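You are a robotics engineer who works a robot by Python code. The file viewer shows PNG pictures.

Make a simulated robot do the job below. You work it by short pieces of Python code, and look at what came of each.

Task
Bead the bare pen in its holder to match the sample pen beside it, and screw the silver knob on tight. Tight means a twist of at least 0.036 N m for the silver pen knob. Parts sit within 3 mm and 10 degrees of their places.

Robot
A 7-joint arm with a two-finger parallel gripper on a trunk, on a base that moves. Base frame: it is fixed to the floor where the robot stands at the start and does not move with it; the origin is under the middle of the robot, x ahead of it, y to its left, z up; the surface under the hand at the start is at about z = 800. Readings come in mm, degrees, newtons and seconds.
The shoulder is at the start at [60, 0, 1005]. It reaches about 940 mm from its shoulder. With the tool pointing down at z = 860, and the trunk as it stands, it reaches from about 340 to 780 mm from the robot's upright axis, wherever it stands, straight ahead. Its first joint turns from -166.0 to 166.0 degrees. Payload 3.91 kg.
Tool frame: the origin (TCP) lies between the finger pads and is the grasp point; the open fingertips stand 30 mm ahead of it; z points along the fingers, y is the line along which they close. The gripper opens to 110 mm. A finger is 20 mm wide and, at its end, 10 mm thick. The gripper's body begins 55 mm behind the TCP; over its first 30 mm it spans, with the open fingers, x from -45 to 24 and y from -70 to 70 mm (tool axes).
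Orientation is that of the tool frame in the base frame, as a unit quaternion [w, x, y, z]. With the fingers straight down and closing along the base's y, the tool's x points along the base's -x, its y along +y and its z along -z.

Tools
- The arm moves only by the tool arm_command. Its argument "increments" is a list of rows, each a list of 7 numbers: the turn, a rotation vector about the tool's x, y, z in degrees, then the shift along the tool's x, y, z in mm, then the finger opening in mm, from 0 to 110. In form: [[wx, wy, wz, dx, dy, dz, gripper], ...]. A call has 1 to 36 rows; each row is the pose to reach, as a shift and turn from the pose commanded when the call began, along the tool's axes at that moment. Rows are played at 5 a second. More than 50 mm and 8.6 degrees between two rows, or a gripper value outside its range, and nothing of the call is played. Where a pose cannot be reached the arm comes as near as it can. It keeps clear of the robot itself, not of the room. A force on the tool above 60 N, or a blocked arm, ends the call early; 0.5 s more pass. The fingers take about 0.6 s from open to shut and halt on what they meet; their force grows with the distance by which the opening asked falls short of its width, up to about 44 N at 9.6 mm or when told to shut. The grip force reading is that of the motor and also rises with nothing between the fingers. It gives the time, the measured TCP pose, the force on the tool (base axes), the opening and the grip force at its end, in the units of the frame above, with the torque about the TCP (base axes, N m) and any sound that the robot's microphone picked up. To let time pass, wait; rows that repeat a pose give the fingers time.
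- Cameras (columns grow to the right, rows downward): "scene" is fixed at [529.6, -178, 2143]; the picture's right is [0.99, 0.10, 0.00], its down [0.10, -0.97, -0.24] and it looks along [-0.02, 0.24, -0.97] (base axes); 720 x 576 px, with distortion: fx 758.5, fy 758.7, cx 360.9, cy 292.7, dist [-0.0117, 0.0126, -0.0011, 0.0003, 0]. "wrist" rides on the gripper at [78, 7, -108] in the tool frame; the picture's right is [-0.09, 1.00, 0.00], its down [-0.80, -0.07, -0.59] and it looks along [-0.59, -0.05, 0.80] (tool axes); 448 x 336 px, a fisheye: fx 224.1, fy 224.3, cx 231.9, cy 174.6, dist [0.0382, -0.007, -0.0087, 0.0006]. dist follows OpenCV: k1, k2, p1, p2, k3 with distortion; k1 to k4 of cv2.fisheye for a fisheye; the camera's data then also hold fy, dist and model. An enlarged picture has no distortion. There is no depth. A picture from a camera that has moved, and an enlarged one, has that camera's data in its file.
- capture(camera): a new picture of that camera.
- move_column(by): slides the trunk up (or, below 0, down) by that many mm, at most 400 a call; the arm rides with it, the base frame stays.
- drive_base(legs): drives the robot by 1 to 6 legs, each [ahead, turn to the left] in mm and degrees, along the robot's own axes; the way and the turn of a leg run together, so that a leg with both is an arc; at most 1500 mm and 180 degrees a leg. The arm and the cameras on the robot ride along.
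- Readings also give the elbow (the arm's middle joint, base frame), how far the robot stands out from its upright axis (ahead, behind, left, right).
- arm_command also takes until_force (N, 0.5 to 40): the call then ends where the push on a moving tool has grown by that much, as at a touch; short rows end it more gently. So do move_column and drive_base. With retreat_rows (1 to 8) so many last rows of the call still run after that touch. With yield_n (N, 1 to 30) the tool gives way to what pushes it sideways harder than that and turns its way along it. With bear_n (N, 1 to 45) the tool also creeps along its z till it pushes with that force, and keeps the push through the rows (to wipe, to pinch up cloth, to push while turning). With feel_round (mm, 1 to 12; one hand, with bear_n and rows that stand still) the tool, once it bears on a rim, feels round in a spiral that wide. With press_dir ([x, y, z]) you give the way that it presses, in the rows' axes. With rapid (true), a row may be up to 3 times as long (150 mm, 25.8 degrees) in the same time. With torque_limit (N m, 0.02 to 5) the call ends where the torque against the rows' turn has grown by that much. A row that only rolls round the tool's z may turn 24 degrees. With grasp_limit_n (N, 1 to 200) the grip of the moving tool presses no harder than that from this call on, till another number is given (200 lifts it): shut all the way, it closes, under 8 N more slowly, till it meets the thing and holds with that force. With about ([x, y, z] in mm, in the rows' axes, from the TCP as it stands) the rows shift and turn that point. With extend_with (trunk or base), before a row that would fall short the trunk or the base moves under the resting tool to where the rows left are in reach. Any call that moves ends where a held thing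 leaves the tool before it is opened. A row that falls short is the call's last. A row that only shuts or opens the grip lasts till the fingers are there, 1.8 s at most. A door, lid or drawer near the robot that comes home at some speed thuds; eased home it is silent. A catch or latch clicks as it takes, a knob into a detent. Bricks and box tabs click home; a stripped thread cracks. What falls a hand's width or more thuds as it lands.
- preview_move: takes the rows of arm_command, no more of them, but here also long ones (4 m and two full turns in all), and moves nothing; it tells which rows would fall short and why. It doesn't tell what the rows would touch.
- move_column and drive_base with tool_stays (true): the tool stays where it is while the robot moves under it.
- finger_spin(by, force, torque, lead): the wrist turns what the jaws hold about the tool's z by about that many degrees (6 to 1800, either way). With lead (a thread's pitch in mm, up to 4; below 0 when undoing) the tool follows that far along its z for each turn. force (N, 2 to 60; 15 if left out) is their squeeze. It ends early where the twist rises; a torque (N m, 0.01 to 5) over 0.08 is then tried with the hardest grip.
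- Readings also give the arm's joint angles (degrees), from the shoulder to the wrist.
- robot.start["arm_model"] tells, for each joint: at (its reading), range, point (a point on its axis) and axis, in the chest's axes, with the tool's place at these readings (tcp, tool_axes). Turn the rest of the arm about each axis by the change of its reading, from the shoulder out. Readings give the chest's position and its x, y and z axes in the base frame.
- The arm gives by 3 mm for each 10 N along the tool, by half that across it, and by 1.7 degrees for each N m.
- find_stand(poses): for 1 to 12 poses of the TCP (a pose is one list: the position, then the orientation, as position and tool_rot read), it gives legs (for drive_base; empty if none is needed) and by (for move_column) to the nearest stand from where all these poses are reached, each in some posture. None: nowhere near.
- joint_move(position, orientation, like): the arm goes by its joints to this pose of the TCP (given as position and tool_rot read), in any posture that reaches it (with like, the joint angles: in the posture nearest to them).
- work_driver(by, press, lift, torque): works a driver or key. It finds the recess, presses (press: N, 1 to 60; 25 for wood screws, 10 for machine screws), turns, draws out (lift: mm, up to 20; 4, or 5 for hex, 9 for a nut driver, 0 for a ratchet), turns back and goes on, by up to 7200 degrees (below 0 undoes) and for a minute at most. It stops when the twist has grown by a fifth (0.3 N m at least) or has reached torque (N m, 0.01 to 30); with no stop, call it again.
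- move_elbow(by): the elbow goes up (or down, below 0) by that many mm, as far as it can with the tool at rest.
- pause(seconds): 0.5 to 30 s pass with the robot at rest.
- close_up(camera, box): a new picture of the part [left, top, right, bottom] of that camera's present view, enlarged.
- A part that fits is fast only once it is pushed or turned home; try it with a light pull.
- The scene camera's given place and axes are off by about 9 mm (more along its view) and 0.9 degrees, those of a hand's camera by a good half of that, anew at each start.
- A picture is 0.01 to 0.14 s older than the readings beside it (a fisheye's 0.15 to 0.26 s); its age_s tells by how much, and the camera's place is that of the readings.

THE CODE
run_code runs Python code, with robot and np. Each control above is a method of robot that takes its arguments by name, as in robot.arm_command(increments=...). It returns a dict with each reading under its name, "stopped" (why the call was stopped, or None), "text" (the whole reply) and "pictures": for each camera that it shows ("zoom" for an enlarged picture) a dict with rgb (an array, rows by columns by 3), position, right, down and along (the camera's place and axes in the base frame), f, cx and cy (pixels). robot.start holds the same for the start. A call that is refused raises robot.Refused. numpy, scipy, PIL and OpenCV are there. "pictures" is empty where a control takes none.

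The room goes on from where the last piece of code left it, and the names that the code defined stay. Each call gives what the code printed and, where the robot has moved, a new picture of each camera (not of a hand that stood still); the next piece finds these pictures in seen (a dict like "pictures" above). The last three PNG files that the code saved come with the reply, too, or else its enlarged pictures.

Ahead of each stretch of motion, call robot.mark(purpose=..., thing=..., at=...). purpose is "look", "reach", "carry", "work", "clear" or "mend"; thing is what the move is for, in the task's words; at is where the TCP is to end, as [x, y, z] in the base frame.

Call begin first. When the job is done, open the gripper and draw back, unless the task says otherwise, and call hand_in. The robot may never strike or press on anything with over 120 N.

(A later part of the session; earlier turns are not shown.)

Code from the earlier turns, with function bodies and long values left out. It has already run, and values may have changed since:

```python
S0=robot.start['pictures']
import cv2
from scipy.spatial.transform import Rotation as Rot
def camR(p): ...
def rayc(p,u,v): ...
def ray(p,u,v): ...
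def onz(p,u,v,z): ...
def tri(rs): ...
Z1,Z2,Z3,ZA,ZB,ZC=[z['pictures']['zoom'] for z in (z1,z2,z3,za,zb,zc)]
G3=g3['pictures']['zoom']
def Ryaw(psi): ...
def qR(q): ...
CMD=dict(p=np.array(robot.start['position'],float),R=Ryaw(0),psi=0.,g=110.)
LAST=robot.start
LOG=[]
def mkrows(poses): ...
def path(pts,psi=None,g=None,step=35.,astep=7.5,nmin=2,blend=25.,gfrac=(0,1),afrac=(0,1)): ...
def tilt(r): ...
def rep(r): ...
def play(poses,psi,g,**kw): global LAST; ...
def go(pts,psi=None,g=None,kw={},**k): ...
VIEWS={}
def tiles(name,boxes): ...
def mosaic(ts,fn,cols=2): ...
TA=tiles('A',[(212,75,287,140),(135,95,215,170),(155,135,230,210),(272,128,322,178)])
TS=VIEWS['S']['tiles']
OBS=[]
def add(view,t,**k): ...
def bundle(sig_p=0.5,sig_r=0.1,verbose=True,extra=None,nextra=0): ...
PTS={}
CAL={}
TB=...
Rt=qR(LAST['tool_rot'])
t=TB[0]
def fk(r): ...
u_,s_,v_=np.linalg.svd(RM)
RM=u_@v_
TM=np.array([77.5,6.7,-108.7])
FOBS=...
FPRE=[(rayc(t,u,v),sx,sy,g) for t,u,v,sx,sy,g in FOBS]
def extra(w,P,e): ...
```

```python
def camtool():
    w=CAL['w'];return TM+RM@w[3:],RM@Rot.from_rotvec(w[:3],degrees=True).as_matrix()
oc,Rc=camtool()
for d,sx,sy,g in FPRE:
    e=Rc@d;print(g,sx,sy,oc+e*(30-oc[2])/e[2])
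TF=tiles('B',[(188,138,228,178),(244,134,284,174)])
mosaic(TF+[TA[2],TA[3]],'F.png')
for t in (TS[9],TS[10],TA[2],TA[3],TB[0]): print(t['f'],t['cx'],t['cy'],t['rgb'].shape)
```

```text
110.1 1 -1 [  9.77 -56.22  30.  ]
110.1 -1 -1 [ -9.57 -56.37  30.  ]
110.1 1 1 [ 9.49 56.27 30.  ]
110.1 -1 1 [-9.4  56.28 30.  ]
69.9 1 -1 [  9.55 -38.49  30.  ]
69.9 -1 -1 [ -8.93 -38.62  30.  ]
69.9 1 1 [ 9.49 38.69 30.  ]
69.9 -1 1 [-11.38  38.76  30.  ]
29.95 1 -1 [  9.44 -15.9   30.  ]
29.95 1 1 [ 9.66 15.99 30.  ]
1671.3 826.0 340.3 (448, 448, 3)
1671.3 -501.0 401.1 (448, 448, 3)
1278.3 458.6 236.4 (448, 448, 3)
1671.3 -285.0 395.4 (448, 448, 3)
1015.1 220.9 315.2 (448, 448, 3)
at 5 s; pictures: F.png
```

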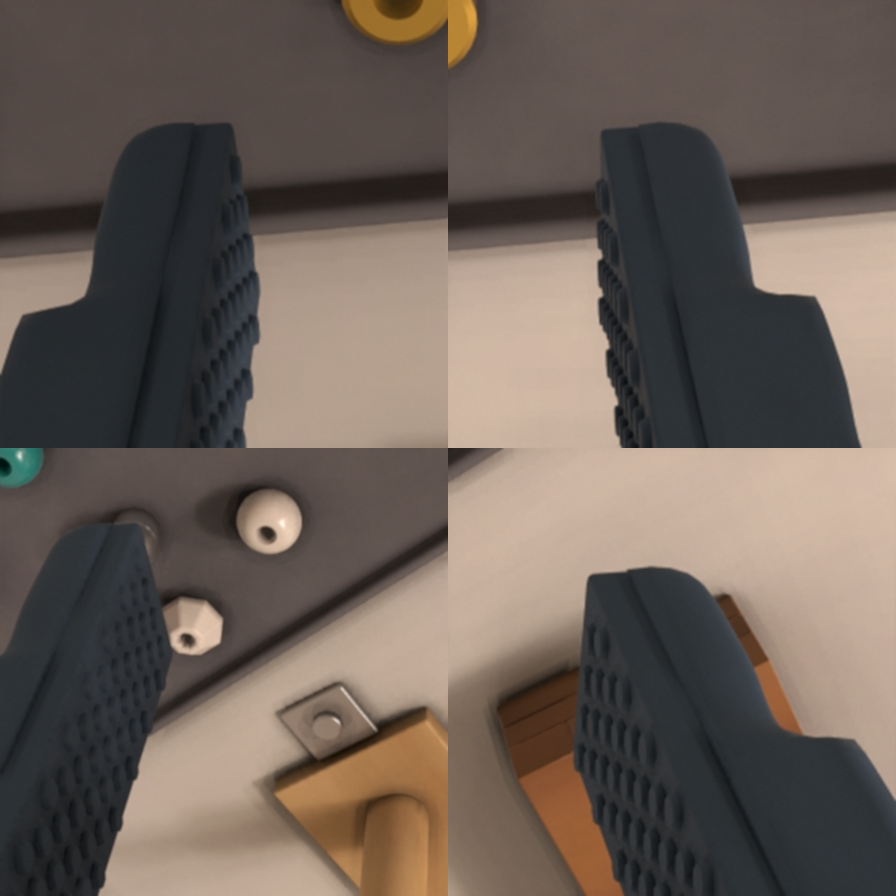

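```python
r=robot.pause(seconds=0.5);rep(r)
t=robot.close_up(camera='wrist',box=[185,108,280,203])['pictures']['zoom']
print(t['position'],TB[0]['position'],t['age_s'])
def gray(t): return cv2.cvtColor(t['rgb'],cv2.COLOR_RGB2GRAY).astype(np.float32)
def shift(a,b,box):
    x0,y0,x1,y1=box
    m=cv2.matchTemplate(gray(b)[max(0,y0-15):y1+15,max(0,x0-15):x1+15],gray(a)[y0:y1,x0:x1],cv2.TM_CCOEFF_NORMED)
    j,i=np.unravel_index(m.argmax(),m.shape)
    sx=0.5*(m[j,i-1]-m[j,i+1])/(m[j,i-1]-2*m[j,i]+m[j,i+1]);sy=0.5*(m[j-1,i]-m[j+1,i])/(m[j-1,i]-2*m[j,i]+m[j+1,i])
    return i+sx-min(15,x0),j+sy-min(15,y0),m.max()
print(shift(TB[0],t,(170,45,265,140)),shift(TB[0],t,(40,165,140,290)),shift(TB[0],t,(315,150,425,270)))
mosaic([TB[0],t],'cmp.png')
```

```text
t 5.2 pos [476.9, 66.9, 889.4] cmd [479.  68. 890.] yaw/tilt (np.float64(90.16231055593668), array([0.16, 0.16])) F [-0.6, -0.5, 0.1] M [0.0, 0.01, -0.03] gap 29.9 gf 0.1 stopped None
[471.1 -10.1 999.4] [471.2 -10.1 999.2] 0.205
(np.float64(0.7934374809265137), np.float64(-1.2139215469360352), np.float32(0.99819964)) (np.float64(-0.044699057936668396), np.float64(-0.47473445534706116), np.float32(0.9947448)) (np.float64(0.011257782578468323), np.float64(-0.0551782064139843), np.float32(0.9989588))
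at 5 s; pictures: scene, wrist, cmp.png
```

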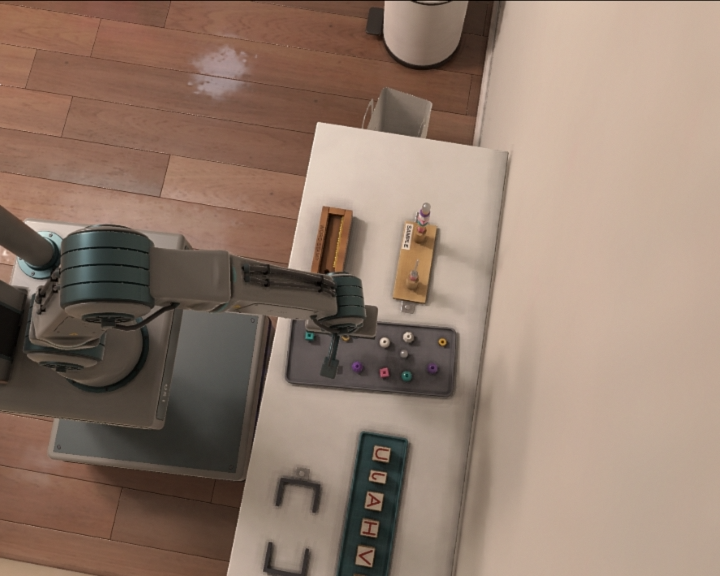

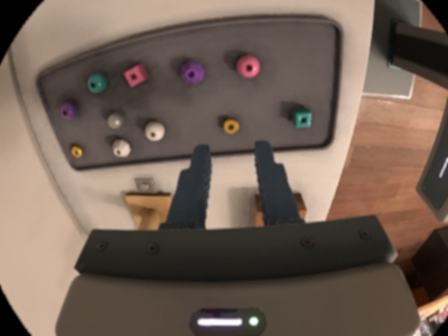

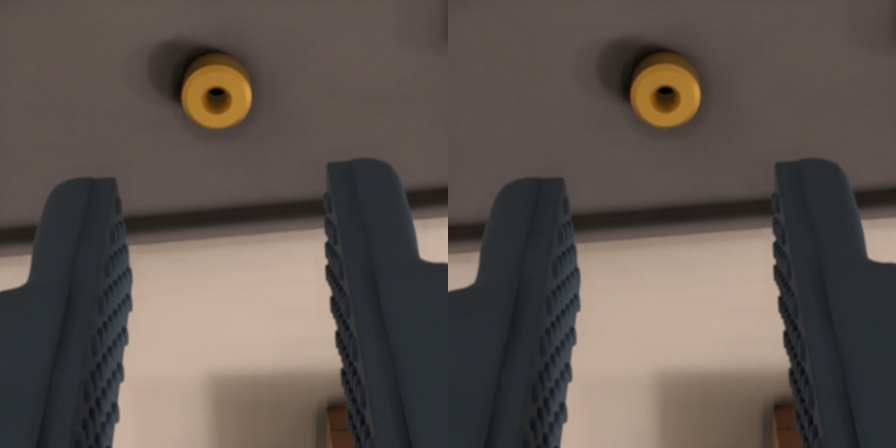

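```python
FOBS=[f for f in FOBS if f[5]!=69.9]+[(TF[0],232,124,1,-1,29.95),(TF[1],601-448,130,1,1,29.95)]
FPRE=[(rayc(t,u,v),sx,sy,g) for t,u,v,sx,sy,g in FOBS]
bundle(sig_p=0.5,sig_r=0.08,extra=extra,nextra=3)
print('cam in tool',camtool()[0]);print(np.array(extra(CAL['w'],PTS,CAL['e'])[:-3]).reshape(-1,3))
def toolpose(t,view=None):
    R=camR(t)@RM.T;p=np.array(t['position'])-R@TM
    if view: 
        v=CAL['V'][view];R=Rot.from_rotvec(v[:3],degrees=True).as_matrix()@R;p=np.array(t['position'])+v[3:]-R@TM
    return p,R
for v in 'SAB': p,R=toolpose(VIEWS[v]['tiles'][0]);print(p,np.degrees(R[:2,2]),np.degrees(np.arctan2(-R[1,0],-R[0,0])))
p,R=toolpose(TB[0],'B');print('gold1 in tool',R.T@(PTS['gold1']-p))
```

```text
cost 14.124911078472284 wrist [-0.04  0.54 -0.39 -1.88 -5.7   0.4 ] +- [0.17 0.17 0.13 0.49 0.58 0.85] scene [-0.05  0.02 -0.71  0.99  3.18  5.72] extra [ 0.47  0.84 -0.03] [0.15 0.19 0.5 ]
 view A [-0.02 -0.04  0.08  0.01 -0.35  0.15]
 view B [ 0.02  0.06 -0.16 -0.05  0.23 -0.03]
 view S [ 0.01  0.03  0.11  0.13  0.36 -0.55]
  collar [587.66 178.35 887.34] +- [0.95 1.29 1.63]
  gold1 [479.6   68.69 813.41] +- [0.54 0.83 1.47]
  gold2 [652.46  78.74 813.43] +- [1.04 1.1  1.47]
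  pink [555.2   12.03 818.78] +- [0.72 0.76 1.36]
  pinkball [461.78  16.08 820.62] +- [0.51 0.67 1.39]
  purpfac [506.42  17.43 820.66] +- [0.57 0.7  1.44]
  purple [638.88  29.69 820.68] +- [0.99 0.95 1.39]
  rod [587.53 178.18 969.19] +- [1.1  1.38 1.48]
  screw [585.13 136.5  806.77] +- [0.86 1.16 1.58]
  teal [595.18  10.86 820.64] +- [0.83 0.83 1.38]
  tealcube [415.97  62.85 818.76] +- [0.54 0.76 1.35]
  white [591.35  80.28 820.65] +- [0.84 0.98 1.43]
  whiteball [549.92  66.24 820.63] +- [0.69 0.88 1.39]
 worst [('A', 'screw', np.float64(1.4)), ('A', 'tealcube', np.float64(0.9)), ('S', 'purpfac', np.float64(0.9)), ('B', 'pinkball', np.float64(0.8)), ('A', 'pink', np.float64(0.8)), ('A', 'pinkball', np.float64(0.8))]
cam in tool [  82.01    5.21 -105.  ]
[[-0.08  0.73  0.06]
 [ 0.21  0.02  0.07]
 [ 0.03 -0.71 -0.13]
 [ 0.02 -0.12 -0.01]
 [-0.13 -0.48 -0.08]
 [-0.18  0.05  0.03]
 [ 0.09  0.17  0.03]
 [ 0.06  0.29  0.04]]
[ 402.34 -110.21 1147.79] [ 0.07 -0.02] 0.09811797169059559
[ 455.12   19.98 1021.08] [-0.02 -0.1 ] 60.258893775793396
[478.01  67.72 890.74] [0.16 0.16] 90.14433238484948
gold1 in tool [-0.48 -1.4  77.31]
at 5 s; pictures: none, as the robot has not moved
```

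```python
def wray(t,u,v,view=None):
    w=CAL['w'];R=camR(t);o=np.array(t['position'],float)+R@w[3:];R=R@Rot.from_rotvec(w[:3],degrees=True).as_matrix()
    if view:
        V=CAL['V'][view];o=o+V[3:];R=Rot.from_rotvec(V[:3],degrees=True).as_matrix()@R
    return o,R@rayc(t,u,v)
def wonz(t,u,v,z,view=None):
    o,d=wray(t,u,v,view);return o+d*(z-o[2])/d[2]
def wproj(t,X,view=None):
    w=CAL['w'];R=camR(t);o=np.array(t['position'],float)+R@w[3:];R=R@Rot.from_rotvec(w[:3],degrees=True).as_matrix()
    if view:
        V=CAL['V'][view];o=o+V[3:];R=Rot.from_rotvec(V[:3],degrees=True).as_matrix()@R
    q=(np.array(X,float)-o)@R
    return np.stack([t['cx']+t['f']*q[...,0]/q[...,2],t['cy']+t['f']*q[...,1]/q[...,2]],-1)
def sray(t,u,v):
    s=CAL['s'];return np.array(t['position'],float)+s[3:],camR(t)@Rot.from_rotvec(s[:3],degrees=True).as_matrix()@rayc(t,u,v)
def sonz(t,u,v,z):
    o,d=sray(t,u,v);return o+d*(z-o[2])/d[2]
a=wonz(TB[7],614.5-448,681-448,812.6,'B');b=wonz(TB[7],728.5-448,678-448,812.6,'B');print('spacer dia',np.linalg.norm(a-b),(a+b)/2)
a=wonz(TB[7],648-448,685-448,813.4,'B');b=wonz(TB[7],696-448,684-448,813.4,'B');print('spacer mouth',np.linalg.norm(a-b))
for z in (805,806,807,808): print(z,wproj(TB[7],PTS['gold1']*[1,1,0]+[0,-6.6,z],'B')+448)
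c=[wonz(TB[5],u-448,v,818,'B') for u,v in [(609,173),(738,162),(724,282),(601,293)]];print(np.array(c))
for z in (804,805,806,807): print(z,wproj(TB[5],[*c[0][:2],z],'B')+[448,0],wproj(TB[5],[*c[1][:2],z],'B')+[448,0])
a=sonz(ZC,271,463,813);b=sonz(ZC,354,463,813);print('ball',np.linalg.norm(a-b))
a=sonz(ZC,257,281,813);b=sonz(ZC,322,281,813);print('knob',np.linalg.norm(a-b),(a+b)/2)
a=sonz(ZC,574,182,812);b=sonz(ZC,638,182,812);print('gold2',np.linalg.norm(a-b))
a=sonz(G3,339,170,930);b=sonz(G3,361,174,930);print('rod',np.linalg.norm(a-b))
print('cube',np.array([sonz(ZC,u,v,818) for u,v in [(88,407),(155,397),(164,464),(98,474)]]))
print('white',np.array([sonz(ZC,u,v,813) for u,v in [(314,99),(347,102),(369,130),(366,164),(338,187),(305,184),(283,156),(287,121)]]))
```

```text
spacer dia 13.391944535030404 [479.59  68.3  812.6 ]
spacer mouth 5.62391353463496
805 [667.25 604.  ]
806 [667.22 607.26]
807 [667.19 610.55]
808 [667.16 613.87]
[[423.23  55.71 818.  ]
 [409.4   55.58 818.  ]
 [408.97  69.54 818.  ]
 [422.75  69.79 818.  ]]
804 [579.67 129.05] [701.03 118.53]
805 [581.65 132.02] [703.53 121.47]
806 [583.65 135.01] [706.04 124.43]
807 [585.66 138.03] [708.58 127.41]
ball 17.75656207744284
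knob 14.002948888124337 [586.81  49.28 813.  ]
gold2 13.855260512435612
rod 3.218794004667267
cube [[546.51  16.56 818.  ]
 [560.51  20.31 818.  ]
 [563.9    6.25 818.  ]
 [550.15   2.54 818.  ]]
white [[588.17  89.55 813.  ]
 [595.35  89.69 813.  ]
 [600.68  84.09 813.  ]
 [600.74  76.58 813.  ]
 [595.21  70.88 813.  ]
 [588.06  70.73 813.  ]
 [582.72  76.31 813.  ]
 [582.83  84.06 813.  ]]
at 5 s; pictures: none, as the robot has not moved
```

```python
robot.mark(purpose='reach',thing='first gold spacer bead',at=[480.3,68.5,837])
r=go([[480.3,68.5,837.2]],g=24,step=20,gfrac=(0,0.2))
TC=tiles('C',[(195,115,270,190),(175,30,275,100),(40,40,125,110),(70,105,165,190),(290,115,345,165)])
p,R=toolpose(TC[0]);print(p,np.degrees(R[:2,2]),fk(r));print('gold1 in tool',R.T@(PTS['gold1']-p))
print(wproj(TC[0],PTS['gold1']))
mosaic(TC,'C.png',3)
```

```text
t 6.4 pos [481.8, 67.0, 837.5] cmd [480.3  68.5 837.2] yaw/tilt (np.float64(90.00022925235226), array([0.16, 0.16])) F [-0.7, 0.0, -0.2] M [-0.01, 0.03, 0.0] gap 24.1 gf 0.0 stopped None
[478.54  67.31 837.77] [0.18 0.11] [479.43  68.06 837.72]
gold1 in tool [-1.33 -0.98 24.36]
[218.9  275.83]
at 6 s; pictures: scene, wrist, C.png
```

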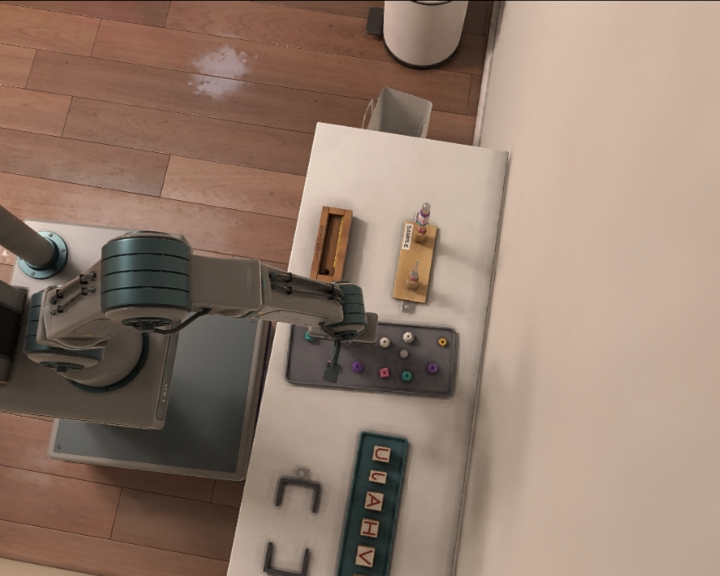

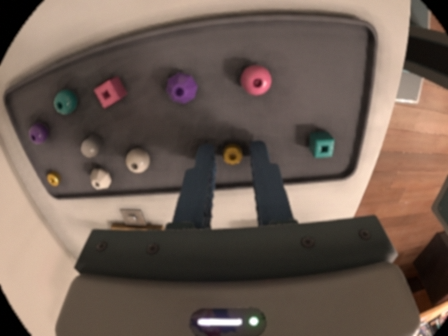

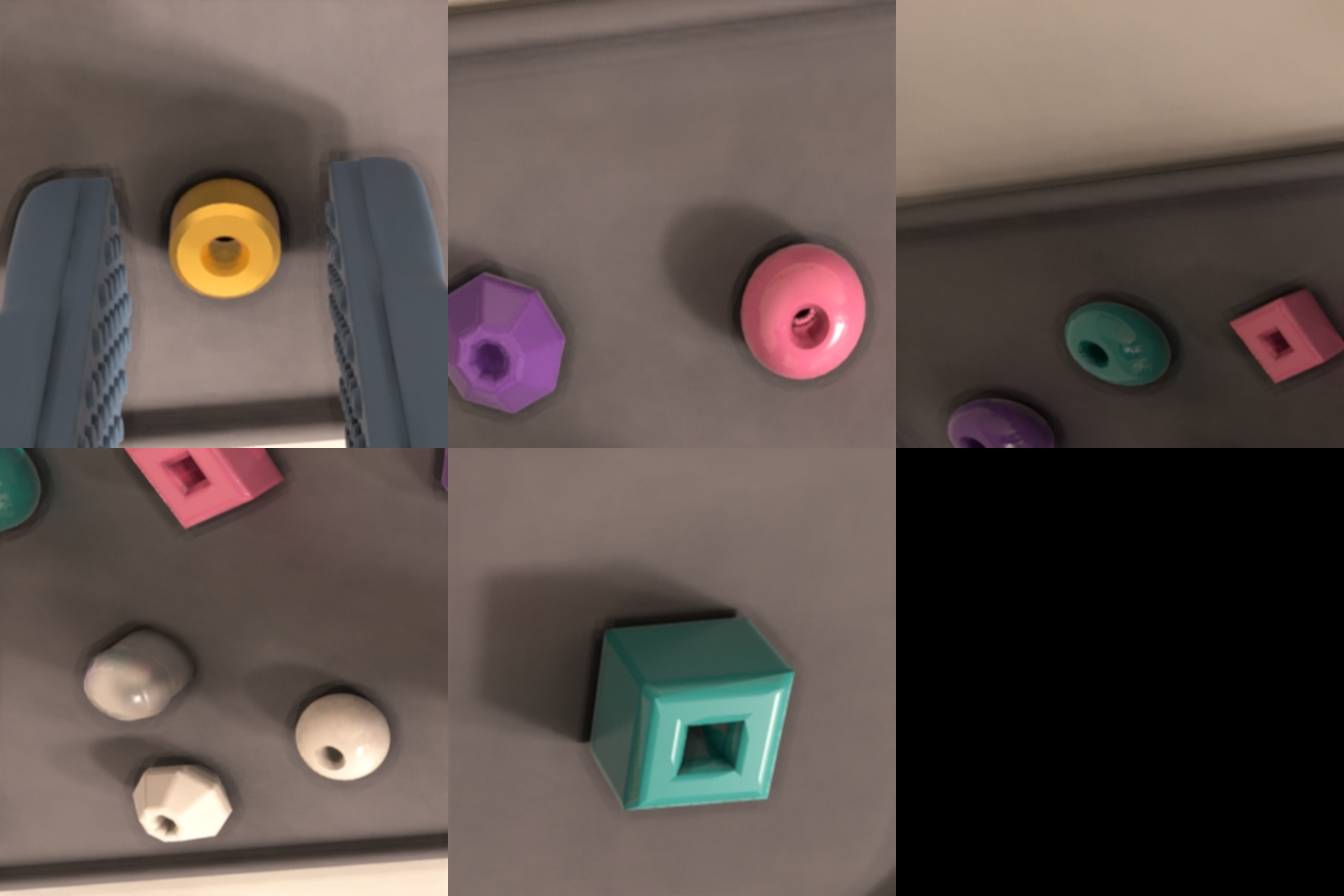

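```python
CMDS={'S':None,'A':np.array([455,20,1020.]),'B':np.array([479,68,890.]),'C':np.array([480.3,68.5,837.2])}
def fixview(nm):
    V=VIEWS[nm];r=V['r'];t=V['tiles'][0]
    if 'pos0' not in t:
        pp,R=toolpose(t);f=fk(r);c=CMDS.get(nm)
        c=f if c is None else c+np.array([-0.5,-0.4,0.5])
        V['p']=0.45*f+0.31*c+0.12*pp+0.12*np.array(r['position']);V['R']=R
    for t in V['tiles']:
        if 'pos0' not in t: t['pos0']=t['position'];t['position']=V['p']+V['R']@TM
for nm in 'SABC': fixview(nm)
add('C',TC[0],gold1=(225,255.5))
add('C',TC[1],purpfac=(488-448,360),pinkball=(809.5-448,326))
add('C',TC[2],teal=(1094-896,353),pink=(1275-896,344))
add('C',TC[3],whiteball=(331,757-448),white=(165,823-448))
add('C',TC[4],tealcube=(710-448,748-448))
FOBS+=[(TC[0],111,178,1,-1,24.05),(TC[0],330,162,1,1,24.05)]
FPRE=[(rayc(t,u,v),sx,sy,g) for t,u,v,sx,sy,g in FOBS]
bundle(sig_p=0.4,sig_r=0.08,extra=extra,nextra=3)
print('cam in tool',camtool()[0])
p,R=toolpose(TC[0],'C');print(p,'gold1 in tool',R.T@(PTS['gold1']-p))
```

```text
cost 30.49658842338113 wrist [ 0.    0.46 -0.45 -1.66 -5.58  0.47] +- [0.15 0.15 0.13 0.41 0.52 0.79] scene [-0.09  0.01 -0.62  2.    2.82 12.62] extra [ 0.49  0.82 -0.01] [0.14 0.15 0.5 ]
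 view A [-0.01  0.01  0.04 -0.06 -0.11 -0.02]
 view B [-0.01  0.11 -0.25  0.29  0.25 -1.2 ]
 view C [ 0.04 -0.11  0.08 -0.16 -0.1   1.35]
 view S [-0.04  0.04  0.04 -0.25 -0.13 -0.09]
  collar [589.19 179.68 884.17] +- [0.82 1.12 1.66]
  gold1 [480.05  69.13 810.48] +- [0.37 0.66 1.47]
  gold2 [654.25  79.   810.5 ] +- [0.87 0.89 1.47]
  pink [556.16  12.04 816.  ] +- [0.56 0.57 1.35]
  pinkball [461.98  16.29 817.53] +- [0.36 0.5  1.38]
  purpfac [507.28  17.54 817.45] +- [0.42 0.53 1.44]
  purple [640.62  29.7  817.57] +- [0.81 0.77 1.39]
  rod [589.08 179.58 966.64] +- [1.01 1.24 1.49]
  screw [586.51 137.33 803.57] +- [0.7  0.97 1.61]
  teal [596.46  10.74 817.49] +- [0.68 0.65 1.38]
  tealcube [416.04  63.3  815.98] +- [0.41 0.59 1.35]
  white [592.75  80.72 817.4 ] +- [0.67 0.78 1.43]
  whiteball [551.03  66.57 817.46] +- [0.53 0.69 1.38]
 worst [('B', 'purpfac', np.float64(2.1)), ('C', 'purpfac', np.float64(1.3)), ('A', 'screw', np.float64(1.3)), ('B', 'pinkball', np.float64(1.2)), ('C', 'teal', np.float64(1.2)), ('scene', 'pink', np.float64(1.0))]
cam in tool [  81.85    5.43 -105.02]
[479.66  67.83 839.1 ] gold1 in tool [-1.22 -0.24 28.62]
at 6 s; pictures: none, as the robot has not moved
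```

```python
r=robot.pause(seconds=0.5);LAST=r;rep(r)
OBS[:]=[o for o in OBS if o[0]!='C'];del VIEWS['C']
TC=tiles('C',[(195,115,270,190),(160,50,275,115),(25,70,130,150),(70,120,165,200),(290,115,345,165),(35,155,75,200)])
fixview('C');print(VIEWS['C']['p'])
mosaic(TC,'C.png',3)
```

```text
t 6.9 pos [481.8, 66.9, 837.8] cmd [480.3  68.5 837.2] yaw/tilt (np.float64(90.00022925235226), array([0.16, 0.16])) F [0.2, 1.4, 0.2] M [-0.01, 0.01, 0.02] gap 24.1 gf 0.0 stopped None
[479.72  67.81 837.72]
at 7 s; pictures: scene, wrist, C.png
```

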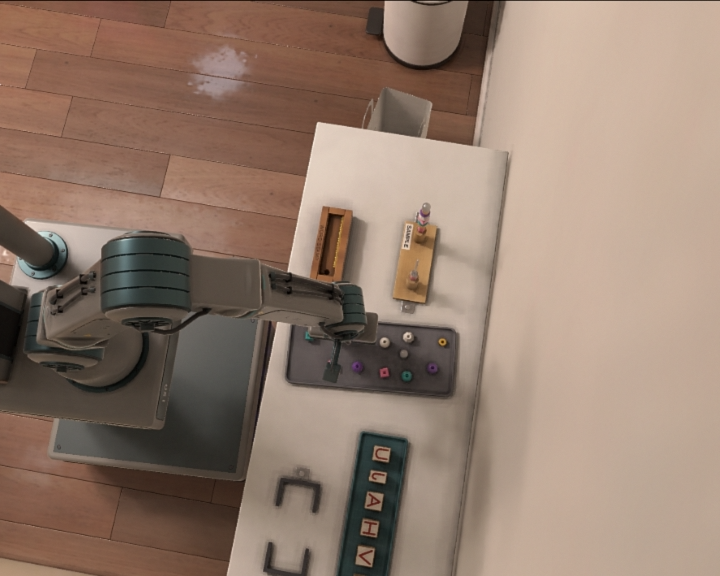

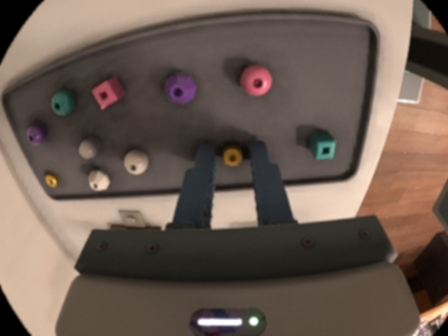

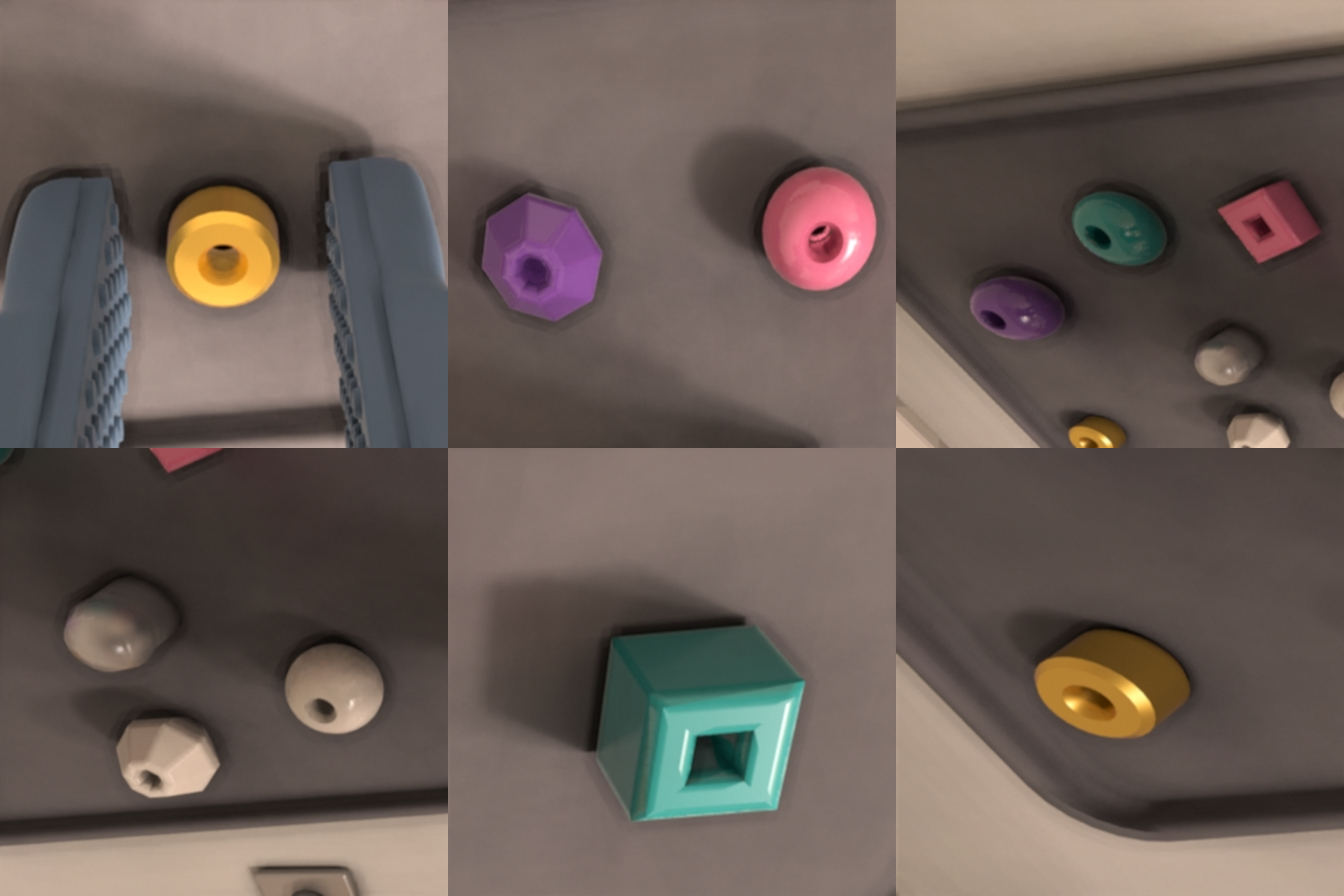

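```python
add('C',TC[0],gold1=(223,264.5))
add('C',TC[1],purpfac=(533-448,272),pinkball=(825-448,243))
add('C',TC[2],teal=(1097-896,236),pink=(1257-896,229),purple=(993-896,319))
add('C',TC[3],whiteball=(321,710-448),white=(148,779-448))
add('C',TC[4],tealcube=(720-448,758-448))
add('C',TC[5],gold2=(1089-896,701-448))
bundle(sig_p=0.4,sig_r=0.08,extra=extra,nextra=3)
print('cam in tool',camtool()[0])
p,R=toolpose(TC[0],'C');print(p,'gold1 in tool',R.T@(PTS['gold1']-p))
```

```text
cost 23.833328553685043 wrist [-0.01  0.37 -0.44 -1.39 -5.61  0.51] +- [0.14 0.14 0.12 0.4  0.5  0.79] scene [-0.11  0.07 -0.58  0.2   3.82  6.81] extra [ 0.49  0.81 -0.03] [0.14 0.15 0.5 ]
 view A [ 0.   -0.01  0.03 -0.   -0.11  0.07]
 view B [-0.02  0.12 -0.26  0.27 -0.03 -0.16]
 view C [ 0.02 -0.09  0.09 -0.29  0.12  0.14]
 view S [ 0.01  0.01  0.04  0.06  0.08 -0.23]
  collar [588.49 178.04 886.2 ] +- [0.76 1.01 1.43]
  gold1 [480.03  68.4  812.56] +- [0.37 0.61 1.11]
  gold2 [653.17  78.   812.54] +- [0.77 0.85 1.11]
  pink [555.58  11.49 818.47] +- [0.51 0.56 1.01]
  pinkball [462.04  15.84 819.83] +- [0.36 0.49 1.05]
  purpfac [506.78  16.85 820.03] +- [0.4  0.51 1.09]
  purple [639.5   28.97 819.83] +- [0.71 0.74 1.05]
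  rod [588.31 177.96 968.21] +- [0.96 1.14 1.34]
  screw [585.88 135.96 805.93] +- [0.65 0.89 1.26]
  teal [595.66  10.11 819.81] +- [0.6  0.64 1.04]
  tealcube [416.43  62.43 818.41] +- [0.4  0.55 1.  ]
  white [591.95  79.66 820.03] +- [0.61 0.73 1.08]
  whiteball [550.53  65.7  819.8 ] +- [0.49 0.65 1.05]
 worst [('B', 'purpfac', np.float64(1.6)), ('C', 'pink', np.float64(1.5)), ('A', 'screw', np.float64(1.3)), ('B', 'pinkball', np.float64(1.3)), ('scene', 'pink', np.float64(1.1)), ('C', 'teal', np.float64(1.0))]
cam in tool [  81.82    5.69 -104.97]
[479.47  67.98 837.9 ] gold1 in tool [-0.36 -0.42 25.35]
at 7 s; pictures: none, as the robot has not moved
```

```python
def grip(g,**kw):
    return play([(CMD['p'].copy(),CMD['R'],g)],CMD['psi'],g,**kw)
r=grip(0,grasp_limit_n=15)
TG=tiles('G1',[(205,128,260,183)])
mosaic(TG,'G.png',1)
```

```text
t 8.4 pos [482.0, 67.0, 837.5] cmd [480.3  68.5 837.2] yaw/tilt (np.float64(90.08098342045852), array([ 0., -0.])) F [0.0, 0.9, -0.4] M [-0.03, -0.03, 0.03] gap 12.9 gf 12.8 stopped None
at 8 s; pictures: scene, wrist, G.png
```

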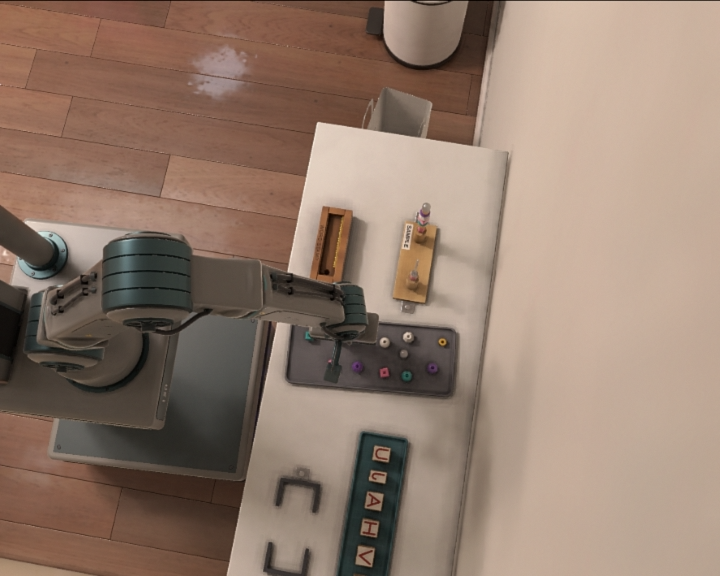

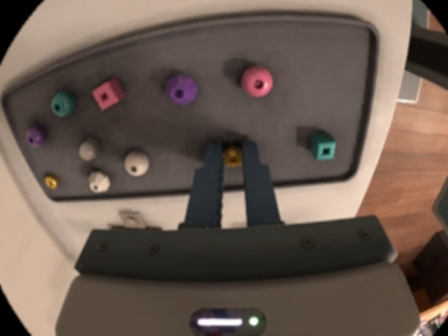

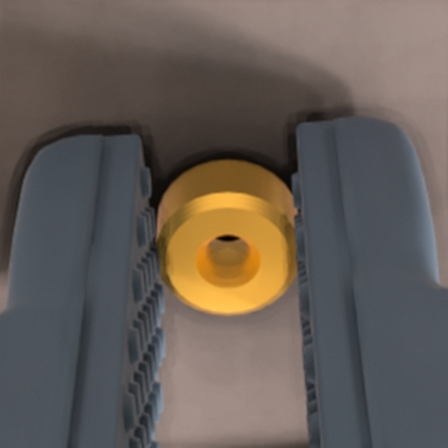

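```python
def settle():
    global LAST
    r=robot.pause(seconds=0.5);LAST=r;rep(r);return r
def boxat(X,half=25,base=None):
    # fisheye box about a world point, from the commanded pose
    oc,Rc=camtool();R=CMD['R'];q=Rc.T@(R.T@(np.array(X,float)-CMD['p'])-oc)
    W=S0['wrist'];K=np.array([[W['f'],0,W['cx']],[0,W['fy'],W['cy']],[0,0,1.]])
    uv=cv2.fisheye.distortPoints(np.array([[q[:2]/q[2]]]),K,np.array(W['dist'],float))[0,0]
    u,v=np.clip(uv,[half,half],[448-half,336-half]).round().astype(int)
    return [int(u-half),int(v-half),int(u+half),int(v+half)]
def marks(t,pts,view=None):
    im=t['rgb'].copy()
    for X in pts:
        u,v=wproj(t,X,view)
        if 0<=u<448 and 0<=v<448: cv2.circle(im,(int(round(u)),int(round(v))),2,(0,255,0),-1)
    return im
robot.mark(purpose='carry',thing='first gold spacer bead',at=[588.5,178,985])
r=go([[481,70,875],[518,155,998]]);settle()
CMDS['D']=CMD['p'].copy()
TD=tiles('D',[boxat(PTS['rod'],20),boxat(PTS['collar'],20),boxat(PTS['screw'],20),boxat((PTS['white']+PTS['teal'])/2,35),boxat((PTS['gold2']+PTS['purple'])/2,25),boxat((PTS['pinkball']+PTS['tealcube'])/2,35)])
fixview('D')
mosaic(TD,'D.png',3)
for t,ns in zip(TD,[['rod'],['collar'],['screw'],['white','teal','pink','whiteball'],['gold2','purple'],['pinkball','tealcube']]):
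    print([(n,wproj(t,PTS[n])) for n in ns])
```

```text
t 10.4 pos [519.0, 154.5, 999.7] cmd [518. 155. 998.] yaw/tilt (np.float64(90.0), array([0., 0.])) F [0.7, 0.1, 0.8] M [-0.02, 0.0, 0.04] gap 12.9 gf 12.4 stopped None
t 10.9 pos [519.0, 154.2, 999.2] cmd [518. 155. 998.] yaw/tilt (np.float64(90.08098342045852), array([ 0., -0.])) F [-0.7, 0.8, -0.1] M [0.01, 0.0, 0.03] gap 12.9 gf 13.3 stopped None
[('rod', array([233.31, 220.13]))]
[('collar', array([237.77, 228.06]))]
[('screw', array([231.38, 233.79]))]
[('white', array([283.42, 314.91])), ('teal', array([189.3 , -28.03])), ('pink', array([355.01, -36.94])), ('whiteball', array([415.03, 241.38]))]
[('gold2', array([278.52, 388.07])), ('purple', array([228.24, 107.71]))]
[('pinkball', array([136.31, -76.55])), ('tealcube', array([299.46, 166.8 ]))]
at 11 s; pictures: scene, wrist, D.png
```

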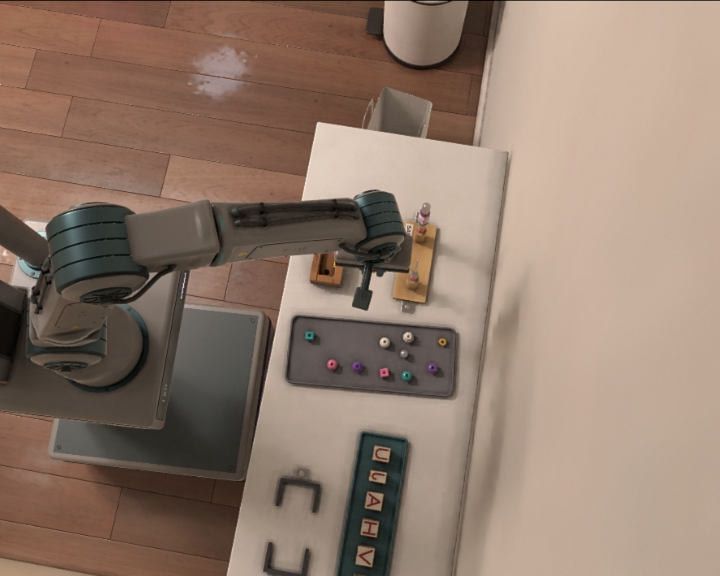

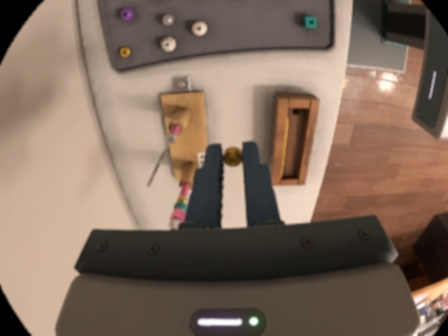

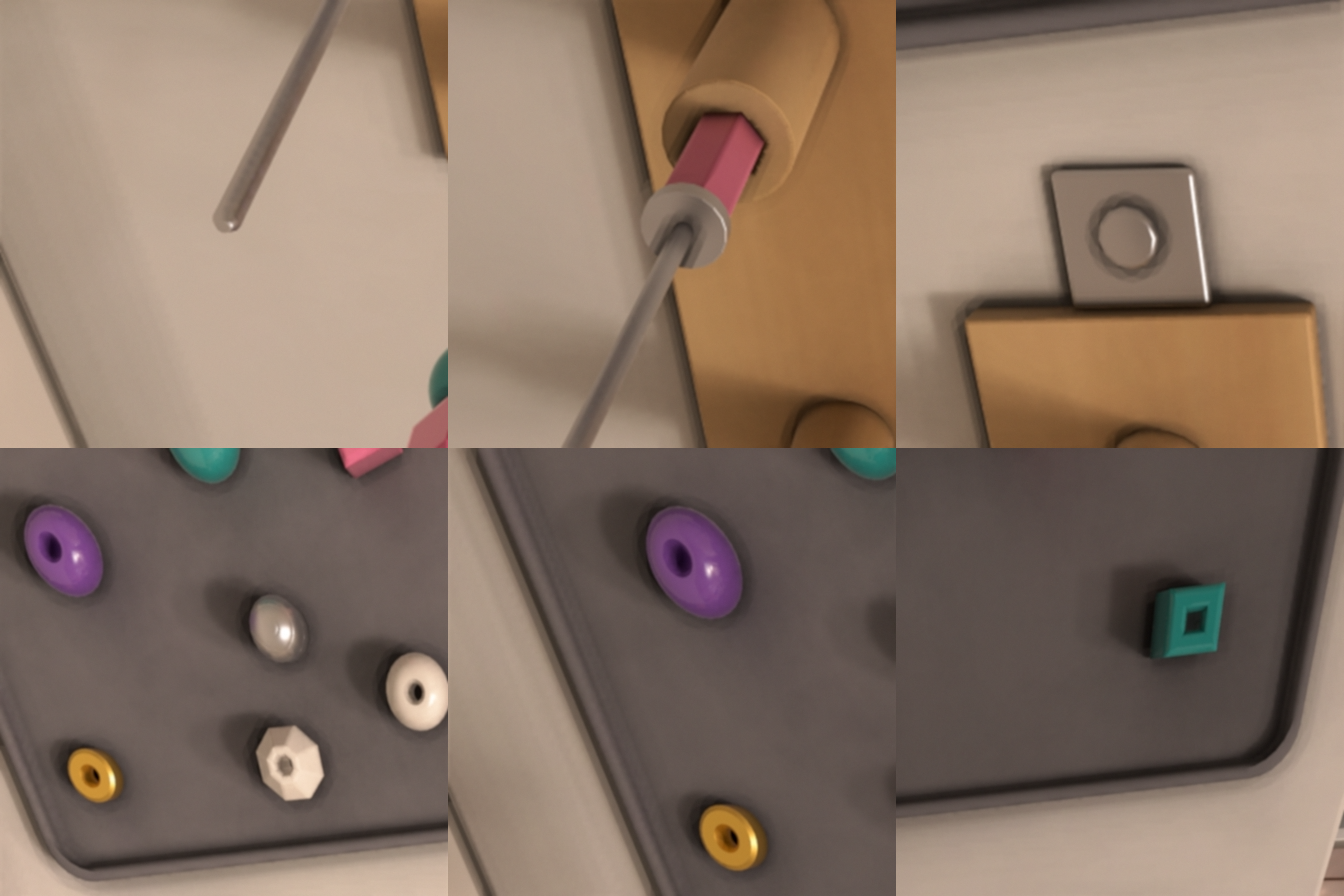

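```python
def crop(t,u,v,h=28,s=8):
    im=t['rgb'] if isinstance(t,dict) else t
    c=cv2.getRectSubPix(im,(2*h,2*h),(u-0.5,v-0.5))
    c=cv2.resize(c,None,fx=s,fy=s,interpolation=cv2.INTER_CUBIC)
    for k in range(0,2*h+1,4):
        x=int((k+0.5)*s);L=14 if (k-h)%20==0 else 6
        cv2.line(c,(x,0),(x,L),(0,255,0),1);cv2.line(c,(0,x),(L,x),(0,255,0),1)
    m=int((h+0.5)*s);cv2.drawMarker(c,(m,m),(0,255,0),cv2.MARKER_CROSS,10,1)
    return c
mosaic([crop(TD[0],226,222),crop(G3,370,95),crop(TS[11],357,387),crop(TD[1],683-448,230,56,4),crop(G3,329,247,56,4),crop(TS[11],219,248)],'tip.png',3)
```

```text
at 11 s; pictures: tip.png
```

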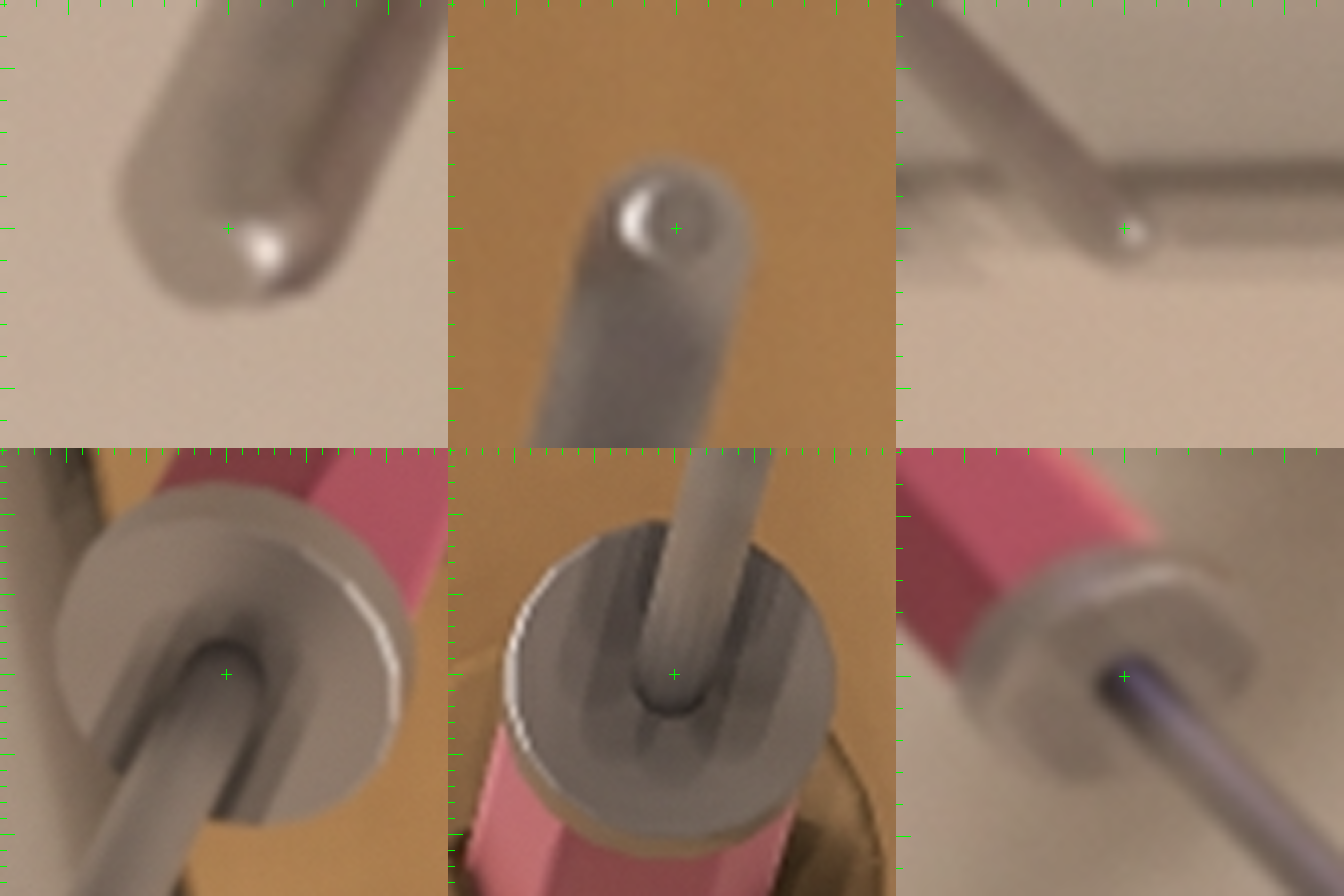

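```python
OBS[:]=[o for o in OBS if o[2] not in('rod','collar')]
add('S',TS[11],rod=(358.5,388.3),collar=(219,248))
add('scene',G3,rod=(370,93.5),collar=(328.3,247.5))
add('D',TD[0],rod=(225,225.5));add('D',TD[1],collar=(234.5,231));add('D',TD[2],screw=(1126-896,238))
add('D',TD[3],white=(285,765-448),whiteball=(416,692-448))
add('D',TD[4],purple=(679-448,557-448),gold2=(728-448,838-448))
add('D',TD[5],tealcube=(1196-896,622-448))
bundle(sig_p=0.4,sig_r=0.08,extra=extra,nextra=3)
print('cam in tool',camtool()[0])
p,R=toolpose(TC[0],'C');b=R.T@(PTS['gold1']-p);print(p,'gold1 in tool',b)
def intool(t,u,v,z):
    oc,Rc=camtool();e=Rc@rayc(t,u,v);return oc+e*(z-oc[2])/e[2]
def tproj(t,X):
    oc,Rc=camtool();q=(np.array(X,float)-oc)@Rc
    return np.stack([t['cx']+t['f']*q[...,0]/q[...,2],t['cy']+t['f']*q[...,1]/q[...,2]],-1)
TG=tiles('D',[(205,128,260,183)])
print(intool(TG[0],228,261,b[2]))
mosaic([crop(TG[0],228,261,75,3)],'G.png',1)
```

```text
cost 28.27479653818783 wrist [ 0.09  0.41 -0.45 -1.48 -5.34  0.6 ] +- [0.11 0.13 0.11 0.37 0.45 0.78] scene [-0.01 -0.02 -0.5   2.85  1.81  7.07] extra [ 0.47  0.8  -0.03] [0.14 0.15 0.5 ]
 view A [ 0.03 -0.02  0.    0.02 -0.03  0.2 ]
 view B [-0.01  0.14 -0.32  0.25  0.06 -0.17]
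 view C [ 0.03 -0.07  0.04 -0.35  0.14  0.09]
 view D [-0.06 -0.03  0.13  0.03 -0.17 -0.1 ]
 view S [ 0.03 -0.01 -0.03  0.14 -0.03 -0.1 ]
  collar [588.77 178.08 886.19] +- [0.61 0.85 1.34]
  gold1 [480.01  68.64 812.19] +- [0.33 0.55 1.05]
  gold2 [653.28  78.06 812.17] +- [0.62 0.73 1.05]
  pink [555.64  11.58 818.17] +- [0.46 0.52 0.97]
  pinkball [461.97  15.98 819.65] +- [0.34 0.46 1.  ]
  purpfac [506.77  16.98 819.78] +- [0.36 0.48 1.02]
  purple [639.46  28.95 819.65] +- [0.59 0.66 1.  ]
  rod [588.78 177.92 968.74] +- [0.73 0.99 1.24]
  screw [586.11 136.19 805.42] +- [0.52 0.72 1.15]
  teal [595.66  10.15 819.62] +- [0.51 0.58 0.99]
  tealcube [416.27  62.76 818.08] +- [0.37 0.5  0.96]
  white [591.95  79.73 819.78] +- [0.48 0.63 1.01]
  whiteball [550.54  65.78 819.61] +- [0.4  0.56 0.99]
 worst [('C', 'pink', np.float64(1.7)), ('B', 'purpfac', np.float64(1.6)), ('B', 'pinkball', np.float64(1.2)), ('scene', 'pink', np.float64(1.2)), ('A', 'screw', np.float64(1.2)), ('D', 'tealcube', np.float64(1.1))]
cam in tool [  81.56    5.57 -105.05]
[479.44  68.   837.86] gold1 in tool [-0.57 -0.44 25.67]
[-1.83 -0.03 25.67]
at 11 s; pictures: G.png
```

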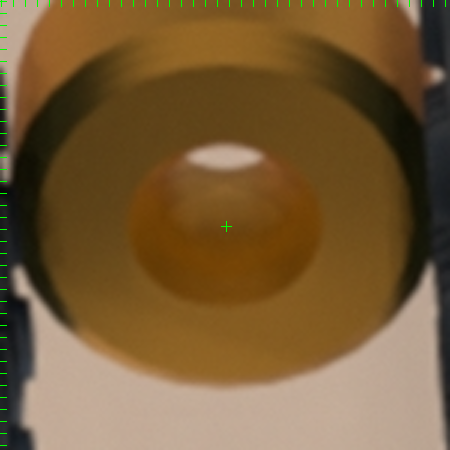

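```python
print(toolpose(TD[0],'D')[0]-CMDS['D'])
BEAD=intool(TG[0],228,260.5,25.5);print(BEAD)
r=go([[555,169,1016],[588.9,176.4,1017]],step=25);settle()
CMDS['E']=CMD['p'].copy()
TE=tiles('E',[(205,115,260,170),boxat(PTS['collar'],20),boxat(PTS['screw'],20),boxat(PTS['white']*.5+PTS['whiteball']*.5,30),boxat(PTS['gold2'],20)])
fixview('E');print(VIEWS['E']['p'])
for t,ns in zip(TE,[['rod'],['collar'],['screw'],['white','whiteball'],['gold2']]):
    print([(n,wproj(t,PTS[n])) for n in ns])
u,v=wproj(TE[0],PTS['rod'])
mosaic(TE+[crop(TE[0],round(u),round(v))],'E.png',3)
```

```text
[ 0.09 -1.25  0.61]
[-1.67 -0.02 25.5 ]
t 12.4 pos [589.8, 175.2, 1016.8] cmd [ 588.9  176.4 1017. ] yaw/tilt (np.float64(90.08098342045852), array([ 0., -0.])) F [-0.1, 0.3, -0.5] M [-0.01, 0.02, 0.0] gap 12.9 gf 12.8 stopped None
t 12.9 pos [589.7, 175.1, 1016.7] cmd [ 588.9  176.4 1017. ] yaw/tilt (np.float64(90.08098342045852), array([ 0., -0.])) F [-0.3, -0.2, 0.4] M [0.0, 0.0, -0.05] gap 12.9 gf 12.4 stopped None
[ 588.98  176.02 1017.12]
[('rod', array([229.07, 241.9 ]))]
[('collar', array([222.03, 226.  ]))]
[('screw', array([224.59, 230.93]))]
[('white', array([129.16, 172.83])), ('whiteball', array([319.51,  67.52]))]
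[('gold2', array([242.12, 243.87]))]
at 13 s; pictures: scene, wrist, E.png
```

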